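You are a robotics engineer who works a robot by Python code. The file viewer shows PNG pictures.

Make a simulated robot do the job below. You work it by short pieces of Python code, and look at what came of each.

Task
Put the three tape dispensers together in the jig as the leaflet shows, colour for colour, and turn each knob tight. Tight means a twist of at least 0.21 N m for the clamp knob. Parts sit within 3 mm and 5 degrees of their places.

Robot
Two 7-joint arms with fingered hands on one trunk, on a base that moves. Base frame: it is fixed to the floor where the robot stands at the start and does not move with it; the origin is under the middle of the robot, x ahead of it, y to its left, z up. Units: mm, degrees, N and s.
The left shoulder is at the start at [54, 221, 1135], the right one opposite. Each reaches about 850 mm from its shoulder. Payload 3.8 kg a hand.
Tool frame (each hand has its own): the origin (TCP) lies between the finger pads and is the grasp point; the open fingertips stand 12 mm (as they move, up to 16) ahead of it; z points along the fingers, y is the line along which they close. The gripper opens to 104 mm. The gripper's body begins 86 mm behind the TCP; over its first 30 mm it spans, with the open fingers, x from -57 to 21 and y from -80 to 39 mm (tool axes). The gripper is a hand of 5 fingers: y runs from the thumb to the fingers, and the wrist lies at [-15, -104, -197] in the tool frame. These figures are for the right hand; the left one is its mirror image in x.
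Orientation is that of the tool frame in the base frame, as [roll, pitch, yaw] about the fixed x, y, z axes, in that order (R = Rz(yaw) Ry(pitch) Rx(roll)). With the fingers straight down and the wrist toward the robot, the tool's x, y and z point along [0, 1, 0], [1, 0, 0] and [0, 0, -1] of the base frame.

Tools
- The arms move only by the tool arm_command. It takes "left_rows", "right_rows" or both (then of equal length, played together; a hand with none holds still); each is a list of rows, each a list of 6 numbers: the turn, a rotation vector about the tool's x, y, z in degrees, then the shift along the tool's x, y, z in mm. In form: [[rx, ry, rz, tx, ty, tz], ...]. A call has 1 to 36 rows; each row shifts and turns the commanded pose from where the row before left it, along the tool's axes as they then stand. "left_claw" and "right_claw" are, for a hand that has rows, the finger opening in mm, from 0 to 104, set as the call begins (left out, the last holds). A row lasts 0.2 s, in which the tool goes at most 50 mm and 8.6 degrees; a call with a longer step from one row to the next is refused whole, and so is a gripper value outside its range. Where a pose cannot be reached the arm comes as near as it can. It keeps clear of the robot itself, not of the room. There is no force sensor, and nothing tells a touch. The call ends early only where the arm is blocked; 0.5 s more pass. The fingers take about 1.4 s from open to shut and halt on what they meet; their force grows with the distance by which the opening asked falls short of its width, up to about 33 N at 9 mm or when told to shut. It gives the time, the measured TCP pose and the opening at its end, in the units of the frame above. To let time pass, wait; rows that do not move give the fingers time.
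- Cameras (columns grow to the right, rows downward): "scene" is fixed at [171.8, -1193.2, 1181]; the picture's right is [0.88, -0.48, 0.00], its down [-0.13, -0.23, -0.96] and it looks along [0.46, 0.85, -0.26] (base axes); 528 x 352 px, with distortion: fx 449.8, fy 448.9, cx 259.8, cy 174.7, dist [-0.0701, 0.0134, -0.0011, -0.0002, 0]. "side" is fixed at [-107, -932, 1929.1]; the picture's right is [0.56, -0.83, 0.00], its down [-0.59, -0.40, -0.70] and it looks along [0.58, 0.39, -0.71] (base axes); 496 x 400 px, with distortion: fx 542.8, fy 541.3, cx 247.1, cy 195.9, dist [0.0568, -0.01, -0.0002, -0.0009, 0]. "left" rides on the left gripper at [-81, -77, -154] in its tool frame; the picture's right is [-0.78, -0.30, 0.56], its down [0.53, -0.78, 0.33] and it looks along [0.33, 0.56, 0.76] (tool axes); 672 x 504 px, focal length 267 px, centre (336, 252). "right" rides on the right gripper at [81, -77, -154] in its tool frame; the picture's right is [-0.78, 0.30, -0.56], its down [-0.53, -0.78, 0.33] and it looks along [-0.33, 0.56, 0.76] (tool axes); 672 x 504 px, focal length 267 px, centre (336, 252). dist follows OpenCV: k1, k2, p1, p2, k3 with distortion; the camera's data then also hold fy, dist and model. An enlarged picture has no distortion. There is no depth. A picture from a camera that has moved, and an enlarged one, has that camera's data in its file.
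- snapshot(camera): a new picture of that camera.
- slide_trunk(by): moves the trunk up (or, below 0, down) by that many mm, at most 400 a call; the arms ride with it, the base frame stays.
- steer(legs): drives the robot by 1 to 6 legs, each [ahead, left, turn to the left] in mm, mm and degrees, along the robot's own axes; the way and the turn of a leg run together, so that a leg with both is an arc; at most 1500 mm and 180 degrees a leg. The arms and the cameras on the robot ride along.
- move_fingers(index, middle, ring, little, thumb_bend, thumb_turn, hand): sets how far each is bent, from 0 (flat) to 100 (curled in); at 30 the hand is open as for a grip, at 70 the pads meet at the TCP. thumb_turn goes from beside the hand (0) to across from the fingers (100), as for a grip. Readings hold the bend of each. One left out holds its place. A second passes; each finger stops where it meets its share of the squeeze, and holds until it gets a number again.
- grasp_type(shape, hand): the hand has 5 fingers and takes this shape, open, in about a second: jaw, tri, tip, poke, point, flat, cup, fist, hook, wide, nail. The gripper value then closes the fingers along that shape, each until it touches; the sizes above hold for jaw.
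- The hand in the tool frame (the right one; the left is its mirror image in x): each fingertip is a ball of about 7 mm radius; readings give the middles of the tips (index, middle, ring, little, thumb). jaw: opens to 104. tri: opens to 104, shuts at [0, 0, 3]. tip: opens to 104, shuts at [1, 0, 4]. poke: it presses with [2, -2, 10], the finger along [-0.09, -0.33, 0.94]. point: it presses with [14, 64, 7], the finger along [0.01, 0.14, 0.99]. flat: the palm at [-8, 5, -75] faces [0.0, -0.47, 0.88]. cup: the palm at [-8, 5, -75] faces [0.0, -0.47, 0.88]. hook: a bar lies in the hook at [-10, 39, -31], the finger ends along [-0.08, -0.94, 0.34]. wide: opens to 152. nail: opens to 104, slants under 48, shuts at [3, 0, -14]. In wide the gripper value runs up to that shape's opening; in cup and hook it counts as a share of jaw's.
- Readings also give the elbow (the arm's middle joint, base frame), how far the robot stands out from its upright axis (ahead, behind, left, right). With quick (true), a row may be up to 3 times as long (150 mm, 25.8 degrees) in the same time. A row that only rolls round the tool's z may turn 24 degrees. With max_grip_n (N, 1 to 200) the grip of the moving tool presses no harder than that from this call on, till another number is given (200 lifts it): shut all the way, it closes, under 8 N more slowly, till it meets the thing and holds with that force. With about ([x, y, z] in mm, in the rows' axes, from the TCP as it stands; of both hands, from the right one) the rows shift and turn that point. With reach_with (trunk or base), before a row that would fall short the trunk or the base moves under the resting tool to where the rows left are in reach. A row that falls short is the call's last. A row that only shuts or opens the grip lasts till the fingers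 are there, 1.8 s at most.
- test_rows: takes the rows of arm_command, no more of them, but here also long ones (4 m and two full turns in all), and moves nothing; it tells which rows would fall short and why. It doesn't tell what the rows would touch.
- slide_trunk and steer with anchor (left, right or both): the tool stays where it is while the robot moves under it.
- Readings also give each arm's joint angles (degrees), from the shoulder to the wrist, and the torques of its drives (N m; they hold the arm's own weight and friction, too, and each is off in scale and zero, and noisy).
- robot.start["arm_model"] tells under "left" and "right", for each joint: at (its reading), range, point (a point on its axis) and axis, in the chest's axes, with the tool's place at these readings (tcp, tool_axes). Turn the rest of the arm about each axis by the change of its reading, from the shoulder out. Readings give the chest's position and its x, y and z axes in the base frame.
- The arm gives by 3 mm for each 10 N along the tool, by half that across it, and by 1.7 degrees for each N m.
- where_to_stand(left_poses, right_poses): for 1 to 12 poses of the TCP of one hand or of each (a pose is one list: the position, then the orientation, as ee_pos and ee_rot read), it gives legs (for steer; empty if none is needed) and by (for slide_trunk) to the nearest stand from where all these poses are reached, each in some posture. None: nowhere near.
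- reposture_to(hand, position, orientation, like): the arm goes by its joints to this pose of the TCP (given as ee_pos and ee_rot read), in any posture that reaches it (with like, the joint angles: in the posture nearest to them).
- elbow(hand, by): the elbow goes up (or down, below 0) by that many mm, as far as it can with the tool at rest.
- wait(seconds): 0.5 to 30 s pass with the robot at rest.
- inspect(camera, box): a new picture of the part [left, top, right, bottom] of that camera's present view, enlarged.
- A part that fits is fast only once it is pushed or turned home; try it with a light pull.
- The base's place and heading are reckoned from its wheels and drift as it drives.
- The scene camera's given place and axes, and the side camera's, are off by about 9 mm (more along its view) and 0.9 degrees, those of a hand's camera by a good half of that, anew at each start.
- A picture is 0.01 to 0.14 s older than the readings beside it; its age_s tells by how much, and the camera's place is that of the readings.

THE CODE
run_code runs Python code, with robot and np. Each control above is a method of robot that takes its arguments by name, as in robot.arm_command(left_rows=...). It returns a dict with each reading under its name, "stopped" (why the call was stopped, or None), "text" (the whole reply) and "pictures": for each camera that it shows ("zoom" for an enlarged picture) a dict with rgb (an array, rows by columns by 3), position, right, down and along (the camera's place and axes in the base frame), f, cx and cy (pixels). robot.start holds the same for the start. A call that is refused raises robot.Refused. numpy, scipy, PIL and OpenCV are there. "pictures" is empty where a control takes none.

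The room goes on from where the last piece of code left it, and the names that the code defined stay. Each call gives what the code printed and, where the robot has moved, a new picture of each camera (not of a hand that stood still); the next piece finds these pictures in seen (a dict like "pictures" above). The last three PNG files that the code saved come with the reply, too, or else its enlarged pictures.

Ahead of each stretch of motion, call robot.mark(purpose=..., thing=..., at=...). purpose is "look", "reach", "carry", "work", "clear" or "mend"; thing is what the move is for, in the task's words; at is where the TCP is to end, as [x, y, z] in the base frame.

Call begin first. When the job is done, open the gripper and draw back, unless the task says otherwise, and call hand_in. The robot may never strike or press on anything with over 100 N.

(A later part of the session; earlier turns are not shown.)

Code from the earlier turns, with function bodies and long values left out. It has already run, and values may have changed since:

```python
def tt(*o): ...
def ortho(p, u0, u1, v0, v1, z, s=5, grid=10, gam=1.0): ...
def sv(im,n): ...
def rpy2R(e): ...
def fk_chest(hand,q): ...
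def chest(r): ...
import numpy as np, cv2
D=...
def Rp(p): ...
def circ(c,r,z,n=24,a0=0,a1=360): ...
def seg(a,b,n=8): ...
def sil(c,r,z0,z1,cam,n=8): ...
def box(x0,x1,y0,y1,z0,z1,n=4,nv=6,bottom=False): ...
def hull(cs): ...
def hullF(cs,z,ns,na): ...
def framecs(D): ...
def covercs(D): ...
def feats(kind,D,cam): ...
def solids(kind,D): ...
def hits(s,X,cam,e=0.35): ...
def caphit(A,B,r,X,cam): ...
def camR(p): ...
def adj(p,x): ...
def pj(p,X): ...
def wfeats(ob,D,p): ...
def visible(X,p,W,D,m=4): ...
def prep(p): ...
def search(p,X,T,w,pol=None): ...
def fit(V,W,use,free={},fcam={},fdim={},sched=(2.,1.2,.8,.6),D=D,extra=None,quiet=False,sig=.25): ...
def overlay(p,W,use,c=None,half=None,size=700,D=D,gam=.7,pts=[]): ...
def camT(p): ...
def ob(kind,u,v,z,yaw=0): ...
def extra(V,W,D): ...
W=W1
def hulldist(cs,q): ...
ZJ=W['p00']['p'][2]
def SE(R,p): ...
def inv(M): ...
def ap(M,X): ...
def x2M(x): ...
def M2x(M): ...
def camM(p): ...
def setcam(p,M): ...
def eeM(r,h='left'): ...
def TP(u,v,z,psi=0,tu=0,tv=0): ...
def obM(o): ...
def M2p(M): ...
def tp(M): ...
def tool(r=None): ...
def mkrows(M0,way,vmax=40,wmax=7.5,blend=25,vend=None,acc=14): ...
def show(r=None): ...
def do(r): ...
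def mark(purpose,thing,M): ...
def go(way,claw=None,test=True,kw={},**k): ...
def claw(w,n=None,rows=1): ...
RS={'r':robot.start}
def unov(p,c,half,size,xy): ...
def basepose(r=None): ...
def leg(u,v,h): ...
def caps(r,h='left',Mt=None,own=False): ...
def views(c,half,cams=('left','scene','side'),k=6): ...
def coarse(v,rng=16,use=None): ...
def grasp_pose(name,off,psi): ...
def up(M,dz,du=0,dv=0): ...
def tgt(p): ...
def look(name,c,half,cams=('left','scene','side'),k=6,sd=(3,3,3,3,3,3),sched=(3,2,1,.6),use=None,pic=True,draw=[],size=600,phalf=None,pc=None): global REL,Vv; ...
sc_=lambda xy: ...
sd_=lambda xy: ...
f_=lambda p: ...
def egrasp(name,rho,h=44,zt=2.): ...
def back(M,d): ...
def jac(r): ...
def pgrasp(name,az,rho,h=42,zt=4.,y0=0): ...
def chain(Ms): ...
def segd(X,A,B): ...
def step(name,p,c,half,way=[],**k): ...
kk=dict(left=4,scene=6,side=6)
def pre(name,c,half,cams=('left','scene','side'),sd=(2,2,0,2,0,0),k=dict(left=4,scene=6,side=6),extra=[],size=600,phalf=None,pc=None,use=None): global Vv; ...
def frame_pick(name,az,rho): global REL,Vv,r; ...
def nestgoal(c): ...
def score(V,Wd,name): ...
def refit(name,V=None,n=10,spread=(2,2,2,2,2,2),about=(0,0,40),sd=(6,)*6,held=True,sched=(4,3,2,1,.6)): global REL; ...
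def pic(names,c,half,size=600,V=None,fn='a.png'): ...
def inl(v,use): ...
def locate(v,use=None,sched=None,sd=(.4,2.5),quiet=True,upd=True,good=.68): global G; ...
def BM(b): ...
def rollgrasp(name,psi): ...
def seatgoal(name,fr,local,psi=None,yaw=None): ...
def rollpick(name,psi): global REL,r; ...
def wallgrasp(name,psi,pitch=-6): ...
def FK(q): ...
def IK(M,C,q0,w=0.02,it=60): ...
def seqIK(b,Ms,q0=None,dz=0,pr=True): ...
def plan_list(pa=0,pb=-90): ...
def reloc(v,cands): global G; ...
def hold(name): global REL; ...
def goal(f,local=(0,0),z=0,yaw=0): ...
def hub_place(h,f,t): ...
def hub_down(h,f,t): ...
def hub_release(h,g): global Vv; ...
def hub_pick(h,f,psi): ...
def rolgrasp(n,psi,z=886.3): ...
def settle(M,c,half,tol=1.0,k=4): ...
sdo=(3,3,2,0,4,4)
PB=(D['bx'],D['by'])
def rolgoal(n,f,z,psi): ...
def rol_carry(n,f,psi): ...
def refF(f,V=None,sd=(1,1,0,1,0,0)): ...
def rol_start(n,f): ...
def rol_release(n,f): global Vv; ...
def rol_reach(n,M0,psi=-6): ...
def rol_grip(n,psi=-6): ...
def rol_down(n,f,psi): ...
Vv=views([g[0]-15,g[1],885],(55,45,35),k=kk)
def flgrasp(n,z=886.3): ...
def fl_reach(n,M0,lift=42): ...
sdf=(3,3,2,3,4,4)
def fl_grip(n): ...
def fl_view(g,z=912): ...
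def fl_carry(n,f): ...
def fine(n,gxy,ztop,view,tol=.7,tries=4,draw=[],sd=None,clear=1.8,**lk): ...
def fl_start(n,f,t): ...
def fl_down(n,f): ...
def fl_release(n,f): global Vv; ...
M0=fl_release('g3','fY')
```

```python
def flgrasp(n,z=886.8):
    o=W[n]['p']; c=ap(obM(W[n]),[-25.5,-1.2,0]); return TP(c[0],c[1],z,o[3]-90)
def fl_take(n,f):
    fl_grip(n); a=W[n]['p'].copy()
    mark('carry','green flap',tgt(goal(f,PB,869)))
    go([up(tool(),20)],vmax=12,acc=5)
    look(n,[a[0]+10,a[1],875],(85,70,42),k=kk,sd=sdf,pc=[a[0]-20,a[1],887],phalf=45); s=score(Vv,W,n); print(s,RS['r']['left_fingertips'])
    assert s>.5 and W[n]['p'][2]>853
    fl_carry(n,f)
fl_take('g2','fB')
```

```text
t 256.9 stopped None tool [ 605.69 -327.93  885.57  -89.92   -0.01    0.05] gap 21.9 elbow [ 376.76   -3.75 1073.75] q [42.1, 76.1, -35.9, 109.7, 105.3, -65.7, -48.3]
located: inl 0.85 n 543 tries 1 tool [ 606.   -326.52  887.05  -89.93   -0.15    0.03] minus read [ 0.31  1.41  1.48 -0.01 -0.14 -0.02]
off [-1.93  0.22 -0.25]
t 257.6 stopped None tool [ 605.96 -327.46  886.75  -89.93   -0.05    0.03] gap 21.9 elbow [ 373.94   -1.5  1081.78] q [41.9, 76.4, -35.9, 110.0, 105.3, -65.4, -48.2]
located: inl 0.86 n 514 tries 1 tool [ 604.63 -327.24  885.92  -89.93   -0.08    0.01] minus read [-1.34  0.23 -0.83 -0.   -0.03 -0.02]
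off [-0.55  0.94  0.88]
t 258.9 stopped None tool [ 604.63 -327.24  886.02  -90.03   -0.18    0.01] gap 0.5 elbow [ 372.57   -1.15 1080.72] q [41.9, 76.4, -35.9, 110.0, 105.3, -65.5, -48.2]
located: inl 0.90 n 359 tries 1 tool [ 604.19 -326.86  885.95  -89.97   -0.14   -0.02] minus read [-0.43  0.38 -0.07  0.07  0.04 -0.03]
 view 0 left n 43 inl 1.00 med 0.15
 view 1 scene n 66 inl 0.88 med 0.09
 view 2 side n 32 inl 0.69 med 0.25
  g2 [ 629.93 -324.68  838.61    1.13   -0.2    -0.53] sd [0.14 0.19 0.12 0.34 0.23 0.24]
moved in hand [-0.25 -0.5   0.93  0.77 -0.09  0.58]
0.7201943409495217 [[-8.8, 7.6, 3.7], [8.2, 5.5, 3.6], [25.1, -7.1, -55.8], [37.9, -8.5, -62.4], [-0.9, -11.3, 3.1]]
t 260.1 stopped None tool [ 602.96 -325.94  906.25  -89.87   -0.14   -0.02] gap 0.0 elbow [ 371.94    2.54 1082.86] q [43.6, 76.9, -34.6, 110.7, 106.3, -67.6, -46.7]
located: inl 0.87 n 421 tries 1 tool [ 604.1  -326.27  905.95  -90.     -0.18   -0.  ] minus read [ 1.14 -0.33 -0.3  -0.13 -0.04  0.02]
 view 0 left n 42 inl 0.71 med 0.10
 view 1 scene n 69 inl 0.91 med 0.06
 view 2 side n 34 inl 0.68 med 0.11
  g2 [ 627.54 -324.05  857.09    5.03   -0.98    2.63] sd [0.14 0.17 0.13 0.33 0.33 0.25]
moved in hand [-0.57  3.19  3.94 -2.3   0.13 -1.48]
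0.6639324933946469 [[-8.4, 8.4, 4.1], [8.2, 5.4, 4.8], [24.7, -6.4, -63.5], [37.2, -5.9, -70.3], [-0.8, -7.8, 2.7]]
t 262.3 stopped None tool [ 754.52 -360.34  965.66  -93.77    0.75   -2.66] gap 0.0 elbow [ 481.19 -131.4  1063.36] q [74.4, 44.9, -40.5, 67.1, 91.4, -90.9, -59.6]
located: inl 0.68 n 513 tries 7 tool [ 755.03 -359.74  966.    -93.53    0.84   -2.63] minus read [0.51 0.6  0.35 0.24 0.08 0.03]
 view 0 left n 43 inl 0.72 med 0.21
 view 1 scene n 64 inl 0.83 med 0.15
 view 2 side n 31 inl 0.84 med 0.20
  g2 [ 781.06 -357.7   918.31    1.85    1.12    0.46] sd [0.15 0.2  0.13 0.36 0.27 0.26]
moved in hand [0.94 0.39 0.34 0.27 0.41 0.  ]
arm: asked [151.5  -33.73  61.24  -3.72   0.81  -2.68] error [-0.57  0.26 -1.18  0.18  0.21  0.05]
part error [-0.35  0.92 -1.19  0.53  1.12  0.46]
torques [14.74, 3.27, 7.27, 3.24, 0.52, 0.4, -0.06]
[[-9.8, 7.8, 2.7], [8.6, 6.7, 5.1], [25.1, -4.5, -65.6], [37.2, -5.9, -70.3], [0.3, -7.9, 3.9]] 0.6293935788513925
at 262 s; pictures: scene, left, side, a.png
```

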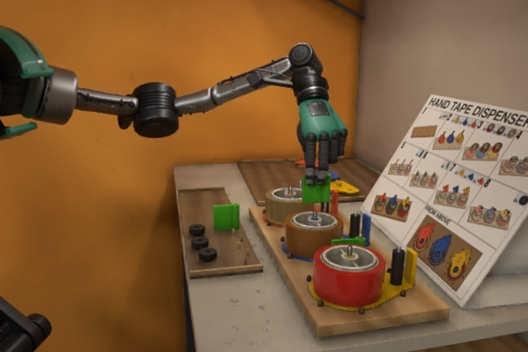

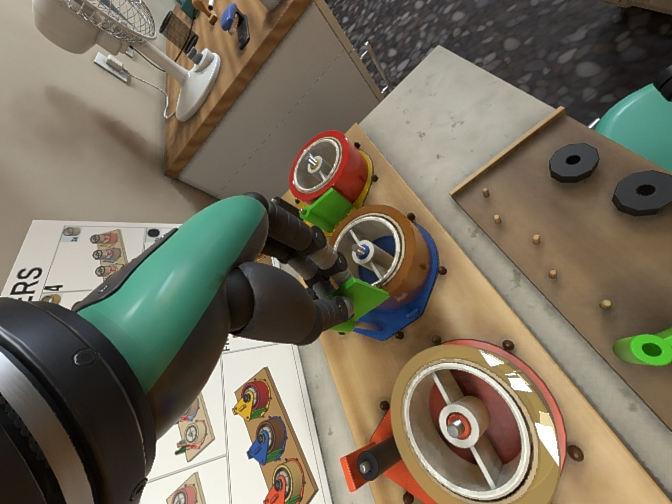

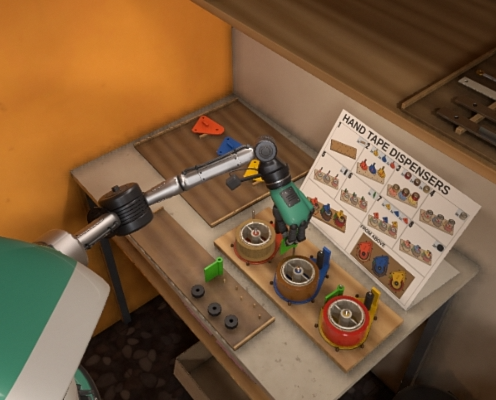

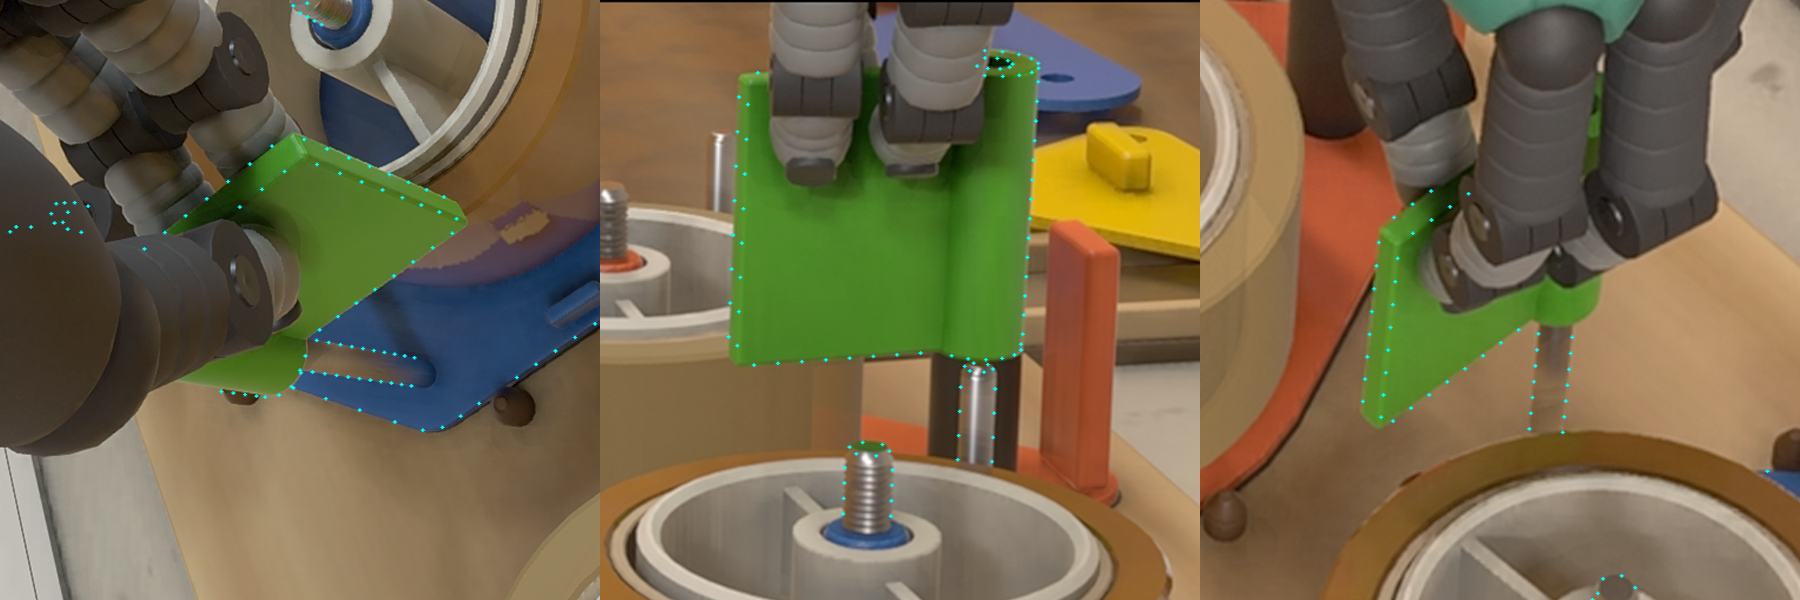

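```python
n,f,t='g2','fB','tBrown'
W[t]['p'][:2]=W[f]['p'][:2]
V2,W2,_=fit(Vv,W,[f,t,'h2'],free={f:(1,1,0,1,0,0),t:(2,2,0,0,0,0),'h2':(2,2,0,3,0,0)},sched=(2.5,1.5,1,.6)); W.update({k:W2[k] for k in(f,t,'h2')})
view,lk=fl_view(goal(f,PB,0)); look(n,*view,k=kk,sd=sdf,draw=[f],**lk)
if fl_start(n,f,t): fl_down(n,f)
```

```text
view 0 left n 281 inl 0.81 med 0.09
 view 1 scene n 277 inl 0.77 med 0.17
 view 2 side n 336 inl 0.77 med 0.14
  fB [ 742.19 -413.79  853.21    0.84    0.      0.  ] sd [0.06 0.08 0.09]
  tBrown [ 740.93 -414.46  856.21   -0.06   -0.15   -0.09] sd [0.05 0.06]
  h2 [ 742.13 -413.08  859.5   -86.72    0.53   -0.02] sd [0.05 0.07 0.27]
located: inl 0.78 n 530 tries 1 tool [ 755.16 -359.84  966.21  -93.5     0.93   -2.53] minus read [ 0.12 -0.11  0.21  0.03  0.09  0.1 ]
 view 0 left n 43 inl 0.77 med 0.20
 view 1 scene n 65 inl 0.85 med 0.14
 view 2 side n 32 inl 0.75 med 0.19
  g2 [ 781.02 -357.8   918.42    1.86    1.31    0.32] sd [0.15 0.2  0.13 0.36 0.26 0.26]
moved in hand [ 0.09 -0.25 -0.02 -0.07 -0.08 -0.06]
 view 0 left n 185 inl 0.82 med 0.09
 view 1 scene n 168 inl 0.78 med 0.17
 view 2 side n 220 inl 0.80 med 0.14
  fB [ 742.2  -413.77  853.21    0.84    0.      0.  ] sd [0.06 0.08 0.09]
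  tBrown [ 740.95 -414.5   856.21   -0.06   -0.15   -0.09] sd [0.05 0.06]
  gap 3.58 off [ 0.43 -0.76] tilt [1.31 0.32]
t 263.0 stopped None tool [ 755.38 -359.88  965.81  -93.5     0.93   -2.53] gap 0.0 elbow [ 480.93 -132.52 1065.17] q [74.4, 44.9, -40.5, 67.1, 91.3, -90.8, -59.6]
located: inl 0.79 n 534 tries 1 tool [ 755.42 -360.08  965.44  -93.43    0.97   -2.58] minus read [ 0.04 -0.2  -0.37  0.07  0.04 -0.05]
 view 0 left n 43 inl 0.81 med 0.16
 view 1 scene n 64 inl 0.83 med 0.13
 view 2 side n 32 inl 0.78 med 0.18
  g2 [ 781.09 -358.01  917.35    2.06    1.29    0.42] sd [0.15 0.19 0.13 0.34 0.26 0.26]
moved in hand [-0.05  0.15  0.13 -0.23 -0.04 -0.33]
  gap 2.50 off [ 0.36 -0.55] tilt [1.29 0.42]
t 264.0 stopped None tool [ 755.22 -359.71  959.84  -93.43    0.97   -2.58] gap 0.0 elbow [ 477.87 -130.48 1065.72] q [73.6, 45.0, -40.5, 67.4, 91.2, -90.2, -59.8]
located: inl 0.79 n 541 tries 1 tool [ 755.14 -361.28  960.11  -93.47    0.98   -2.53] minus read [-0.07 -1.57  0.26 -0.04  0.01  0.05]
 view 0 left n 44 inl 0.84 med 0.14
 view 1 scene n 64 inl 0.80 med 0.14
 view 2 side n 31 inl 0.84 med 0.18
  g2 [ 781.07 -358.94  912.14    1.92    1.9     0.03] sd [0.14 0.2  0.13 0.34 0.25 0.25]
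moved in hand [ 0.58 -0.46 -0.09  0.3   0.27  0.15]
ok True [ -0.39  -0.38 912.14   1.07   1.9    0.03] dtorque 0.07000000000000028 0.6667247070493404
t 265.7 stopped None tool [ 755.49 -360.66  918.61  -94.01   -0.95   -2.6 ] gap 0.0 elbow [ 470.15 -128.29 1048.89] q [68.3, 45.3, -40.4, 66.3, 92.6, -85.6, -64.7]
located: inl 0.82 n 338 tries 1 tool [ 755.47 -359.16  917.84  -94.19   -0.93   -2.57] minus read [-0.02  1.51 -0.77 -0.18  0.02  0.03]
 view 0 left n 44 inl 0.91 med 0.14
 view 1 scene n 31 inl 0.90 med 0.11
 view 2 side n 17 inl 0.88 med 0.05
  g2 [ 781.34 -358.96  869.76    0.92   -0.17    0.01] sd [0.21 0.2  0.16 0.36 0.31 0.32]
moved in hand [-0.19  0.04 -0.24 -0.11 -0.22 -0.08]
arm: asked [  0.35   2.23 -42.07  -0.53  -1.93  -0.02] error [-0.03 -0.11 -0.2  -0.19  0.01 -0.02]
part error [-0.12 -0.4  -0.27 -0.43 -0.17  0.01]
torques [14.02, 3.08, 7.09, 2.75, 0.53, 0.2, -0.16]
[[-9.8, 7.8, 2.7], [8.6, 6.7, 5.1], [25.1, -4.5, -65.6], [37.2, -5.9, -70.3], [0.3, -7.9, 3.9]] 0.7622710869452587
at 266 s; pictures: scene, left, side, a.png
```

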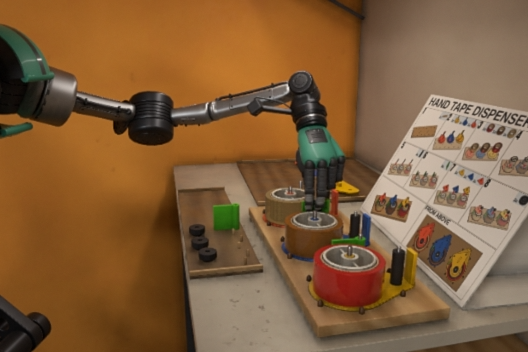

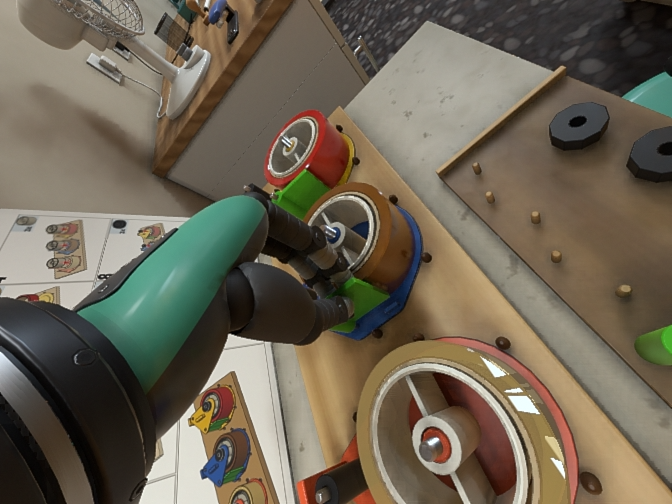

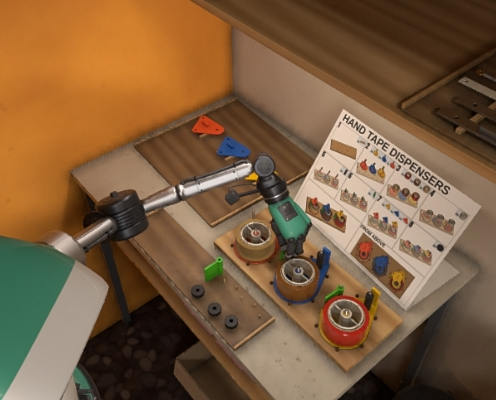

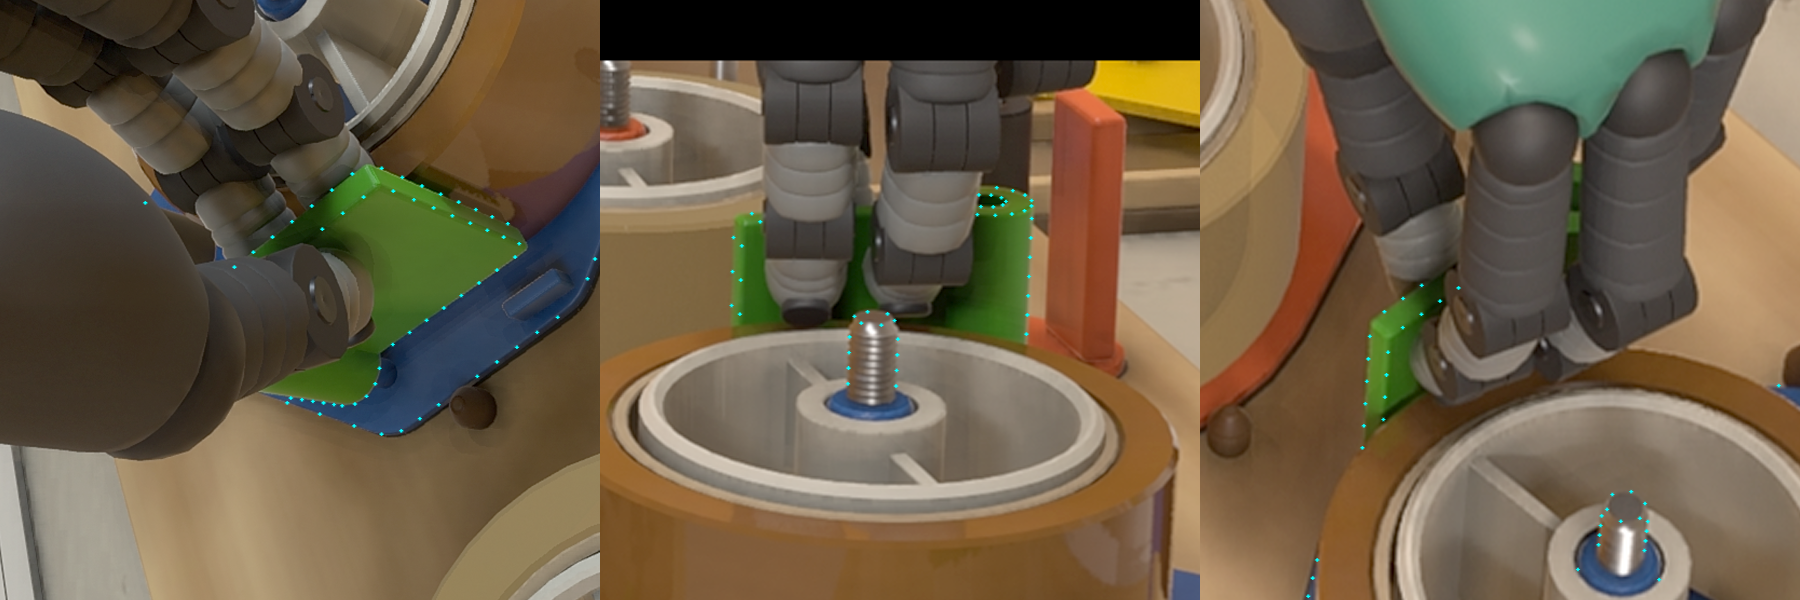

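```python
M0=fl_release('g2','fB')
fl_reach('g1',M0)
fl_take('g1','fR')
```

```text
t 267.2 stopped None tool [ 756.89 -357.6   916.84  -94.19   -0.93   -2.57] gap 17.1 elbow [ 470.91 -125.98 1048.39] q [68.3, 45.3, -40.4, 66.3, 92.6, -85.7, -64.7]
 view 0 left n 92 inl 0.90 med 0.11
 view 1 scene n 73 inl 0.82 med 0.20
 view 2 side n 94 inl 0.78 med 0.18
  g2 [ 781.2  -358.57  855.96    0.76   -0.07   -0.16] sd [0.29 0.27 0.2  0.35 0.28 0.31]
  fB [ 742.23 -414.18  853.21    0.81    0.      0.  ] sd [0.1  0.16 0.12]
  cam 0 [ 0.07  0.02  0.01  0.35 -1.38 -0.37] sd [0.09 0.09 0.09 0.39 0.4  0.58]
0.681333889896769
t 269.6 stopped None tool [ 602.38 -262.76  907.47  -89.66    0.06   -0.04] gap 23.1 elbow [ 345.99   21.28 1137.63] q [34.1, 90.2, -31.0, 109.2, 119.9, -62.9, -60.2]
located: inl 0.92 n 258 tries 1 tool [ 602.99 -262.88  907.14  -89.76   -0.01   -0.02] minus read [ 0.61 -0.12 -0.33 -0.1  -0.07  0.02]
 view 0 left n 48 inl 0.94 med 0.13
 view 1 scene n 76 inl 0.92 med 0.20
 view 2 side n 45 inl 0.87 med 0.26
  g1 [ 629.47 -259.92  838.08    0.21    0.      0.  ] sd [0.08 0.13 0.26]
[[-7.5, 18.5, 3.9], [8.4, 17.9, 4.4], [24.7, -7.7, -55.4], [37.0, -7.6, -62.3], [-0.2, -18.9, 2.7]]
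t 270.7 stopped None tool [ 606.   -259.69  884.94  -89.76   -0.01   -0.02] gap 23.1 elbow [ 346.8    22.43 1129.14] q [32.6, 88.9, -32.3, 108.0, 118.8, -61.1, -62.0]
located: inl 0.83 n 405 tries 1 tool [ 604.46 -261.19  885.41  -89.75   -0.11   -0.11] minus read [-1.55 -1.5   0.47  0.01 -0.1  -0.09]
off [-0.48 -0.02  1.39]
t 272.4 stopped None tool [ 604.39 -261.31  885.61  -89.75   -0.11   -0.11] gap 0.9 elbow [ 345.07   21.87 1127.24] q [32.6, 89.0, -32.3, 108.0, 118.9, -61.0, -62.0]
located: inl 0.88 n 246 tries 1 tool [ 604.69 -261.17  884.71  -89.74   -0.13   -0.13] minus read [ 0.3   0.15 -0.9   0.01 -0.02 -0.02]
 view 0 left n 42 inl 0.98 med 0.16
 view 1 scene n 67 inl 0.79 med 0.16
 view 2 side n 36 inl 0.81 med 0.21
  g1 [ 629.52 -259.23  838.38    4.77   -1.65    0.1 ] sd [0.13 0.16 0.12 0.33 0.26 0.24]
moved in hand [-1.63  0.19  4.55 -0.27  0.55  1.19]
0.6937026605217134 [[-7.7, 7.0, 3.6], [9.6, 4.6, 3.7], [25.2, -7.1, -59.4], [36.0, -7.5, -66.0], [0.0, -8.8, 2.3]]
t 273.6 stopped None tool [ 603.62 -261.46  903.81  -89.74   -0.13   -0.13] gap 1.4 elbow [ 342.78   24.49 1135.44] q [33.8, 90.1, -31.0, 108.7, 120.0, -62.8, -60.7]
located: inl 0.89 n 293 tries 1 tool [ 604.08 -260.97  903.84  -89.73   -0.1    -0.13] minus read [0.46 0.49 0.03 0.02 0.03 0.  ]
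 view 0 left n 42 inl 0.81 med 0.16
 view 1 scene n 67 inl 0.85 med 0.12
 view 2 side n 36 inl 0.67 med 0.21
  g1 [ 628.93 -257.78  857.36    4.5    -0.02    0.33] sd [0.13 0.18 0.12 0.35 0.26 0.24]
moved in hand [ 1.62  0.1  -0.28  0.13  1.23 -0.11]
0.662361117713914 [[-8.1, 5.9, 5.0], [9.6, 4.6, 3.7], [24.7, -4.3, -66.7], [36.3, -7.0, -71.0], [0.0, -8.8, 2.3]]
t 276.0 stopped None tool [ 753.75 -209.79  964.81  -93.23   -0.22   -0.41] gap 1.5 elbow [ 458.09  -81.18 1071.97] q [71.5, 55.5, -33.5, 57.5, 95.6, -100.5, -74.9]
located: inl 0.82 n 436 tries 1 tool [ 754.32 -209.47  966.09  -93.09   -0.03   -0.4 ] minus read [0.57 0.32 1.28 0.14 0.2  0.01]
 view 0 left n 42 inl 0.93 med 0.13
 view 1 scene n 66 inl 0.67 med 0.17
 view 2 side n 41 inl 0.76 med 0.19
  g1 [ 779.88 -206.87  919.81    0.78    1.42    0.03] sd [0.14 0.17 0.12 0.33 0.25 0.23]
moved in hand [ 1.34 -0.04 -0.36  0.36  0.8   0.07]
arm: asked [151.6   50.97  61.99  -3.58  -0.01  -0.32] error [-1.37  0.53  0.25  0.22  0.09  0.05]
part error [-1.07  1.51  0.31 -0.14  1.42  0.03]
torques [12.88, 5.56, 6.56, 3.27, 0.75, 0.17, -0.11]
[[-8.1, 5.9, 5.0], [9.6, 4.6, 3.7], [24.7, -4.3, -66.7], [36.3, -7.0, -71.0], [0.0, -8.8, 2.3]] 0.6412152662346592
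at 276 s; pictures: scene, left, side, b.png, a.png
```

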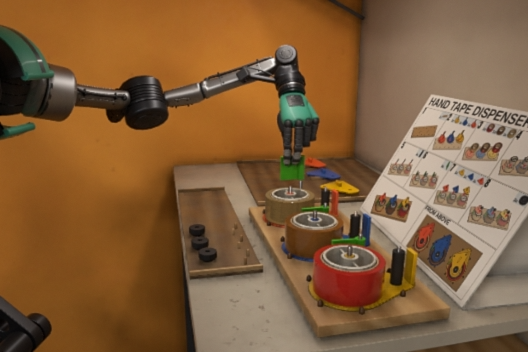

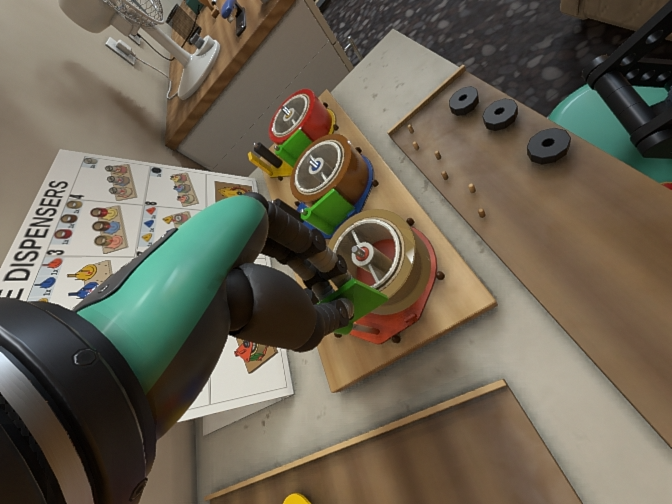

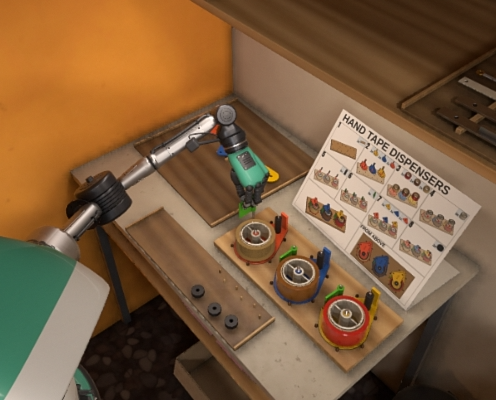

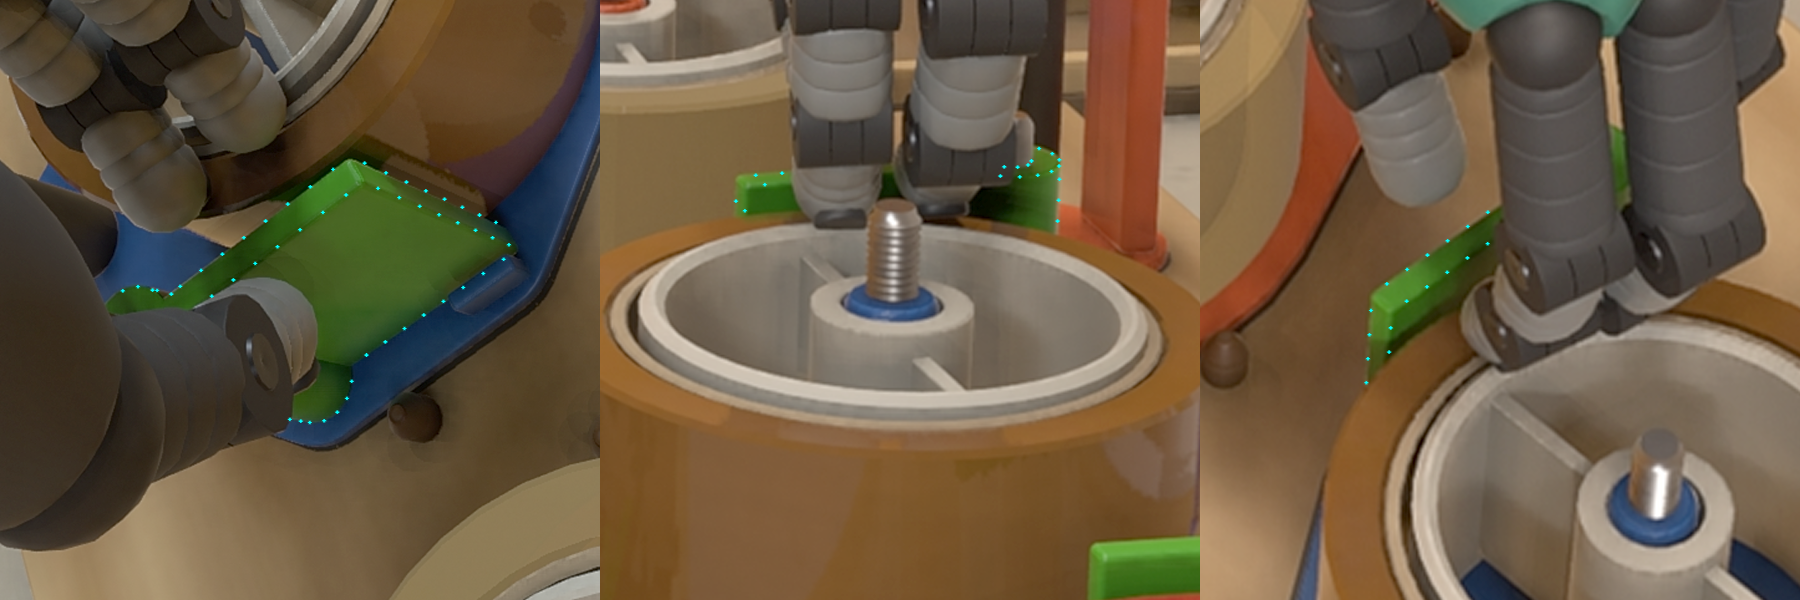

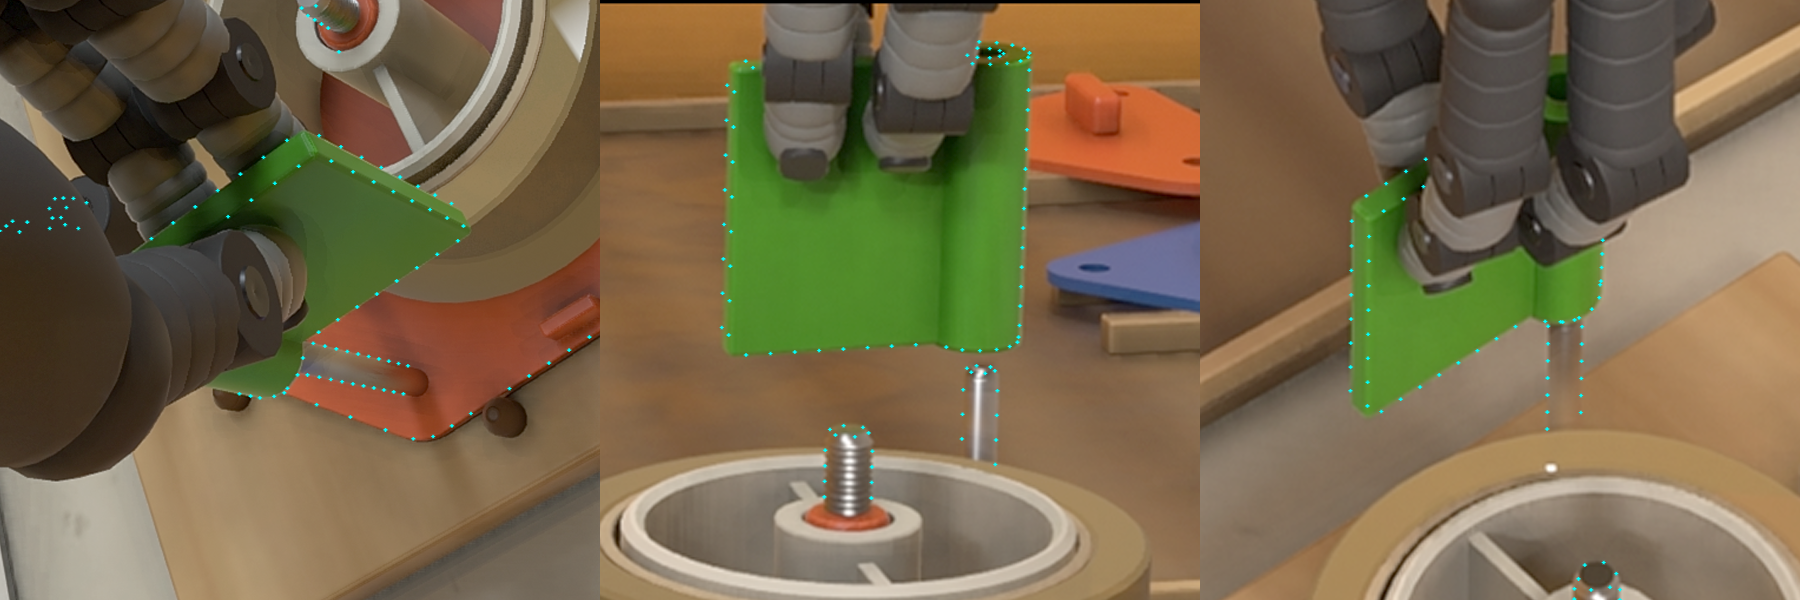

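```python
def fl_down(n,f):
    g=goal(f,PB,0,.7); g[2]=919-(tool()[2,3]-W[n]['p'][2]); w=g.copy(); w[2]=905.5
    view,lk=fl_view(g,888); view=(view[0],(62,55,42))
    step(n,g,*view,way=[tgt(w)],vmax=10,acc=4,blend=2,k=kk,sd=(1.5,1.5,2,3,2,2),draw=[f],**lk)
    print(RS['r']['left_fingertips'],score(Vv,W,n))
n,f,t='g1','fR','tTan'
if fl_start(n,f,t): fl_down(n,f)
```

```text
view 0 left n 175 inl 0.78 med 0.15
 view 1 scene n 181 inl 0.79 med 0.15
 view 2 side n 222 inl 0.78 med 0.16
  fR [ 741.33 -263.26  853.21    0.33    0.      0.  ] sd [0.06 0.08 0.1 ]
  tTan [ 740.8  -263.03  856.33  -70.14    0.04   -0.01] sd [0.06 0.07]
  gap 4.96 off [ 1.19 -1.53] tilt [1.42 0.03]
t 276.6 stopped None tool [ 756.92 -210.91  965.68  -93.09   -0.03   -0.4 ] gap 1.5 elbow [ 458.14  -82.23 1076.96] q [71.7, 55.1, -33.7, 57.0, 95.3, -100.4, -75.1]
located: inl 0.79 n 458 tries 1 tool [ 755.8  -210.26  965.13  -93.06    0.06   -0.41] minus read [-1.12  0.65 -0.55  0.03  0.09 -0.01]
 view 0 left n 45 inl 0.93 med 0.13
 view 1 scene n 62 inl 0.73 med 0.16
 view 2 side n 42 inl 0.74 med 0.23
  g1 [ 781.39 -207.58  918.6     0.9     1.64    0.  ] sd [0.13 0.16 0.12 0.32 0.24 0.23]
moved in hand [ 0.13 -0.02  0.09  0.02 -0.02 -0.26]
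  gap 3.76 off [-0.31 -0.82] tilt [1.64 0.  ]
t 277.3 stopped None tool [ 756.45 -212.13  961.53  -93.06    0.06   -0.41] gap 1.5 elbow [ 457.84  -86.11 1074.52] q [71.5, 55.0, -33.7, 57.0, 95.3, -100.1, -75.1]
located: inl 0.78 n 450 tries 1 tool [ 756.35 -211.23  963.14  -93.04    0.08   -0.45] minus read [-0.1   0.91  1.62  0.02  0.01 -0.03]
 view 0 left n 45 inl 0.89 med 0.15
 view 1 scene n 65 inl 0.83 med 0.14
 view 2 side n 42 inl 0.69 med 0.23
  g1 [ 780.92 -207.37  916.06   -0.8     4.43    1.41] sd [0.13 0.16 0.11 0.32 0.24 0.23]
moved in hand [ 2.79  1.44 -1.75 -1.04  1.16 -0.6 ]
  gap 1.22 off [ 0.16 -1.03] tilt [4.43 1.41]
t 277.9 stopped None tool [ 755.79 -210.35  963.85  -93.04    0.08   -0.45] gap 1.5 elbow [ 457.48  -83.43 1078.71] q [71.6, 54.9, -33.7, 57.1, 95.3, -100.1, -75.0]
located: inl 0.78 n 446 tries 1 tool [ 756.36 -212.64  962.81  -93.04    0.07   -0.43] minus read [ 0.57 -2.28 -1.04 -0.01 -0.    0.01]
 view 0 left n 45 inl 0.89 med 0.16
 view 1 scene n 69 inl 0.78 med 0.13
 view 2 side n 40 inl 0.50 med 0.33
  g1 [ 780.78 -208.77  915.78   -1.07    4.69    1.44] sd [0.14 0.18 0.12 0.32 0.26 0.24]
moved in hand [ 0.25  0.03 -0.25 -0.13  0.01  0.06]
  gap 0.94 off [0.3  0.37] tilt [4.69 1.44]
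t 278.8 stopped None tool [ 757.01 -213.79  959.7   -93.04    0.07   -0.43] gap 1.5 elbow [ 458.43  -86.09 1078.13] q [71.0, 54.9, -33.6, 57.0, 95.3, -99.7, -75.4]
located: inl 0.80 n 434 tries 1 tool [ 756.66 -212.5   958.13  -93.06    0.09   -0.45] minus read [-0.35  1.29 -1.57 -0.02  0.02 -0.02]
 view 0 left n 46 inl 0.93 med 0.14
 view 1 scene n 65 inl 0.86 med 0.14
 view 2 side n 43 inl 0.56 med 0.31
  g1 [ 781.11 -208.52  911.06   -0.82    4.55    1.54] sd [0.13 0.16 0.12 0.31 0.24 0.23]
moved in hand [-0.16  0.11  0.25  0.01  0.1  -0.06]
ok False [  0.03  -0.12 911.06  -1.15   4.55   1.54] dtorque -0.17999999999999972 0.6644609799036175
at 279 s; pictures: scene, left, side, a.png
```

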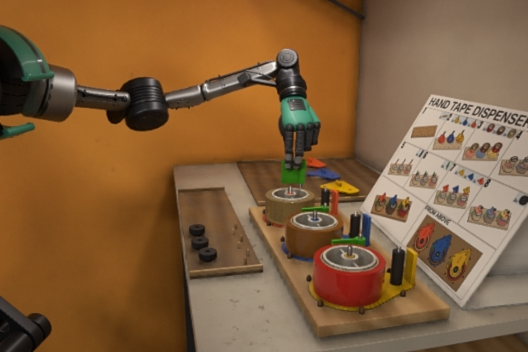

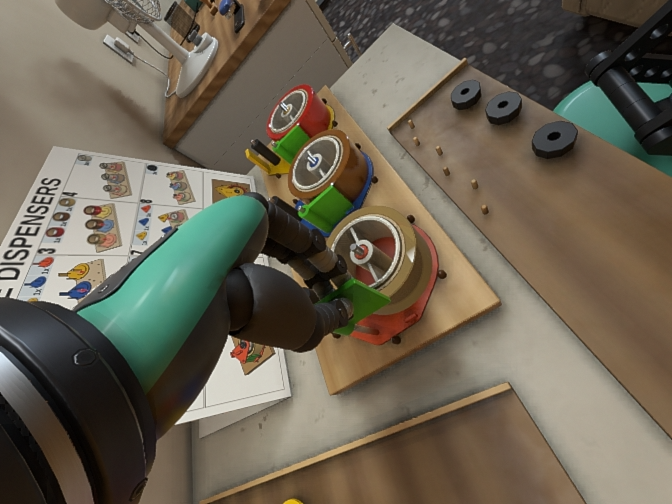

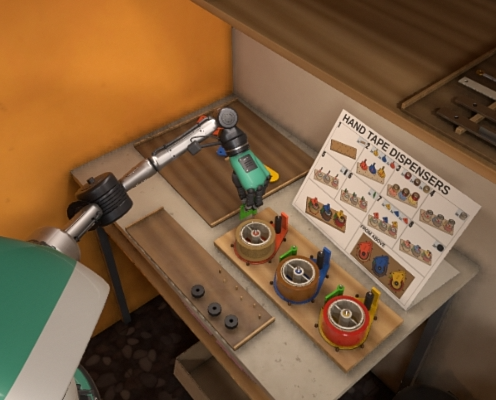

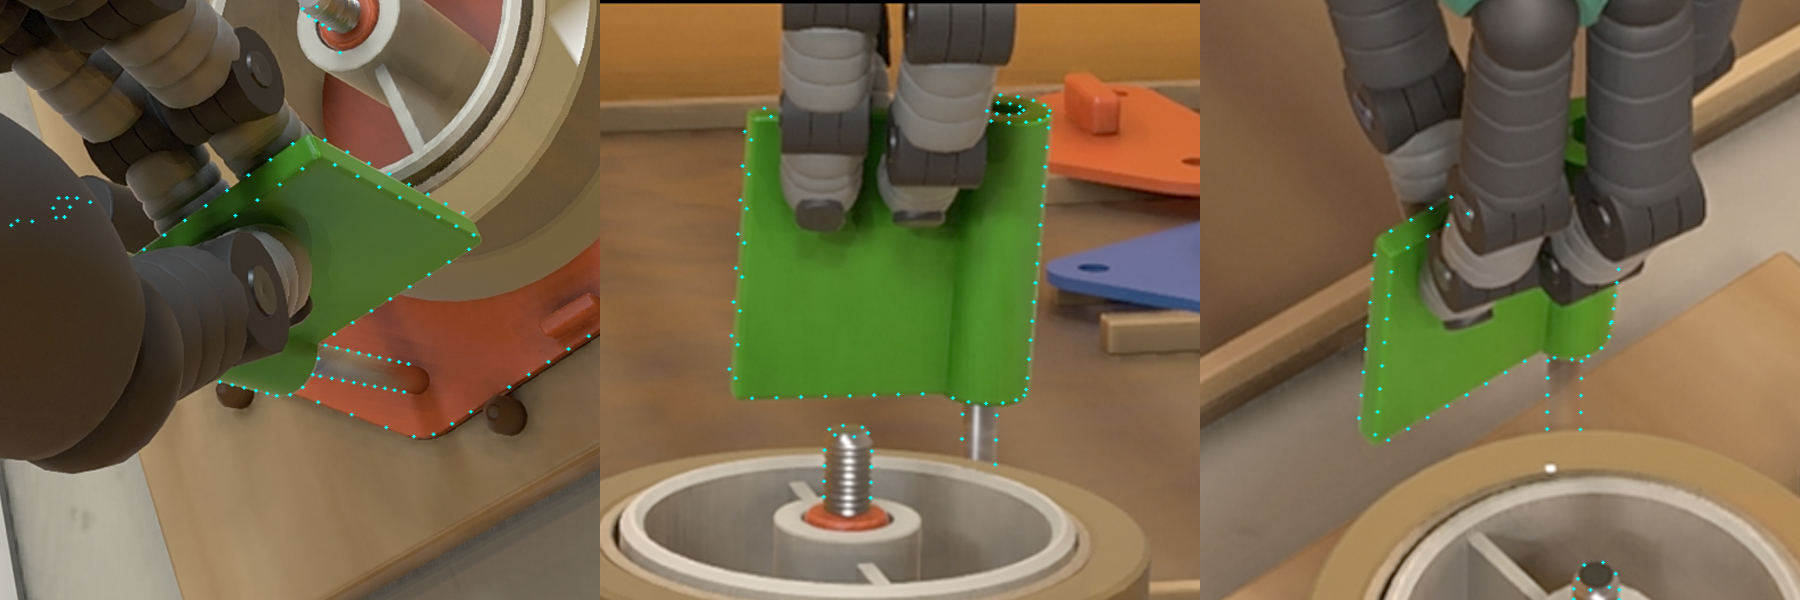

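```python
g=goal(f,PB,907,.7); view,lk=fl_view(g)
step(n,g,*view,vmax=4,acc=2,k=kk,sd=sdf,draw=[f],**lk)
p=W[n]['p']; print(score(Vv,W,n),RS['r']['left_fingertips'])
assert np.hypot(*p[4:])<3.5 and np.linalg.norm(p[:2]-g[:2])<1.3 and p[2]<909
def fl_down2(n,f):
    g=goal(f,PB,0,.7); g[2]=919-(tool()[2,3]-W[n]['p'][2]); w=g.copy(); w[2]=W[n]['p'][2]-2
    view,lk=fl_view(g,888); view=(view[0],(62,55,42))
    step(n,g,*view,way=[tgt(w)],vmax=10,acc=4,blend=2,k=kk,sd=(1.5,1.5,2,3,2,2),draw=[f],**lk)
    print(RS['r']['left_fingertips'],score(Vv,W,n))
fl_down2(n,f)
```

```text
t 280.0 stopped None tool [ 754.79 -208.84  951.55  -90.96   -4.13   -2.49] gap 1.5 elbow [ 444.06  -71.47 1064.68] q [65.6, 57.6, -30.1, 59.9, 99.6, -95.7, -75.6]
located: inl 0.79 n 479 tries 1 tool [ 755.15 -209.04  952.58  -90.95   -4.22   -2.38] minus read [ 0.36 -0.2   1.03  0.01 -0.09  0.11]
 view 0 left n 47 inl 0.94 med 0.12
 view 1 scene n 68 inl 0.66 med 0.16
 view 2 side n 42 inl 0.64 med 0.26
  g1 [ 781.07 -207.65  906.      1.02    0.71    0.09] sd [0.13 0.16 0.12 0.33 0.26 0.23]
moved in hand [ 0.55  0.31 -0.26  0.05  0.06 -0.12]
arm: asked [-1.27  3.01 -4.56  1.87 -4.49 -1.69] error [-0.24  0.44 -0.99  0.24  0.18 -0.25]
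part error [-0.01  0.75 -1.   -0.01  0.71  0.09]
torques [12.48, 6.22, 6.83, 3.09, 0.78, 0.16, -0.07]
0.5953484374849546 [[-8.1, 5.9, 5.0], [8.7, 5.8, 5.3], [24.7, -4.3, -66.7], [36.3, -7.0, -71.0], [1.2, -9.3, 2.3]]
t 281.5 stopped None tool [ 754.49 -210.34  918.77  -90.95   -5.01   -2.07] gap 1.0 elbow [ 437.48  -66.27 1056.09] q [61.1, 57.2, -29.2, 59.5, 100.4, -92.7, -78.3]
located: inl 0.86 n 296 tries 1 tool [ 754.64 -210.    919.73  -90.99   -5.06   -1.99] minus read [ 0.15  0.34  0.95 -0.03 -0.04  0.08]
 view 0 left n 46 inl 0.93 med 0.12
 view 1 scene n 37 inl 0.81 med 0.12
 view 2 side n 18 inl 0.67 med 0.15
  g1 [ 779.84 -208.05  873.03    2.1    -0.05    0.15] sd [0.2  0.21 0.14 0.36 0.29 0.31]
moved in hand [ 0.07 -0.33  1.15 -0.39  1.28  0.06]
arm: asked [ -0.06  -0.17 -33.61   0.02  -0.71  -0.09] error [-0.44 -0.79  0.75 -0.05 -0.13  0.48]
part error [-1.24  0.35  0.6   1.07 -0.05  0.15]
torques [11.97, 7.19, 6.93, 3.16, 0.91, 0.15, -0.1]
[[-8.1, 5.9, 5.0], [7.9, 4.6, 3.9], [24.7, -4.3, -66.7], [36.3, -7.0, -71.0], [0.5, -10.3, 2.5]] 0.6963418341885981
at 282 s; pictures: scene, left, side, a.png
```

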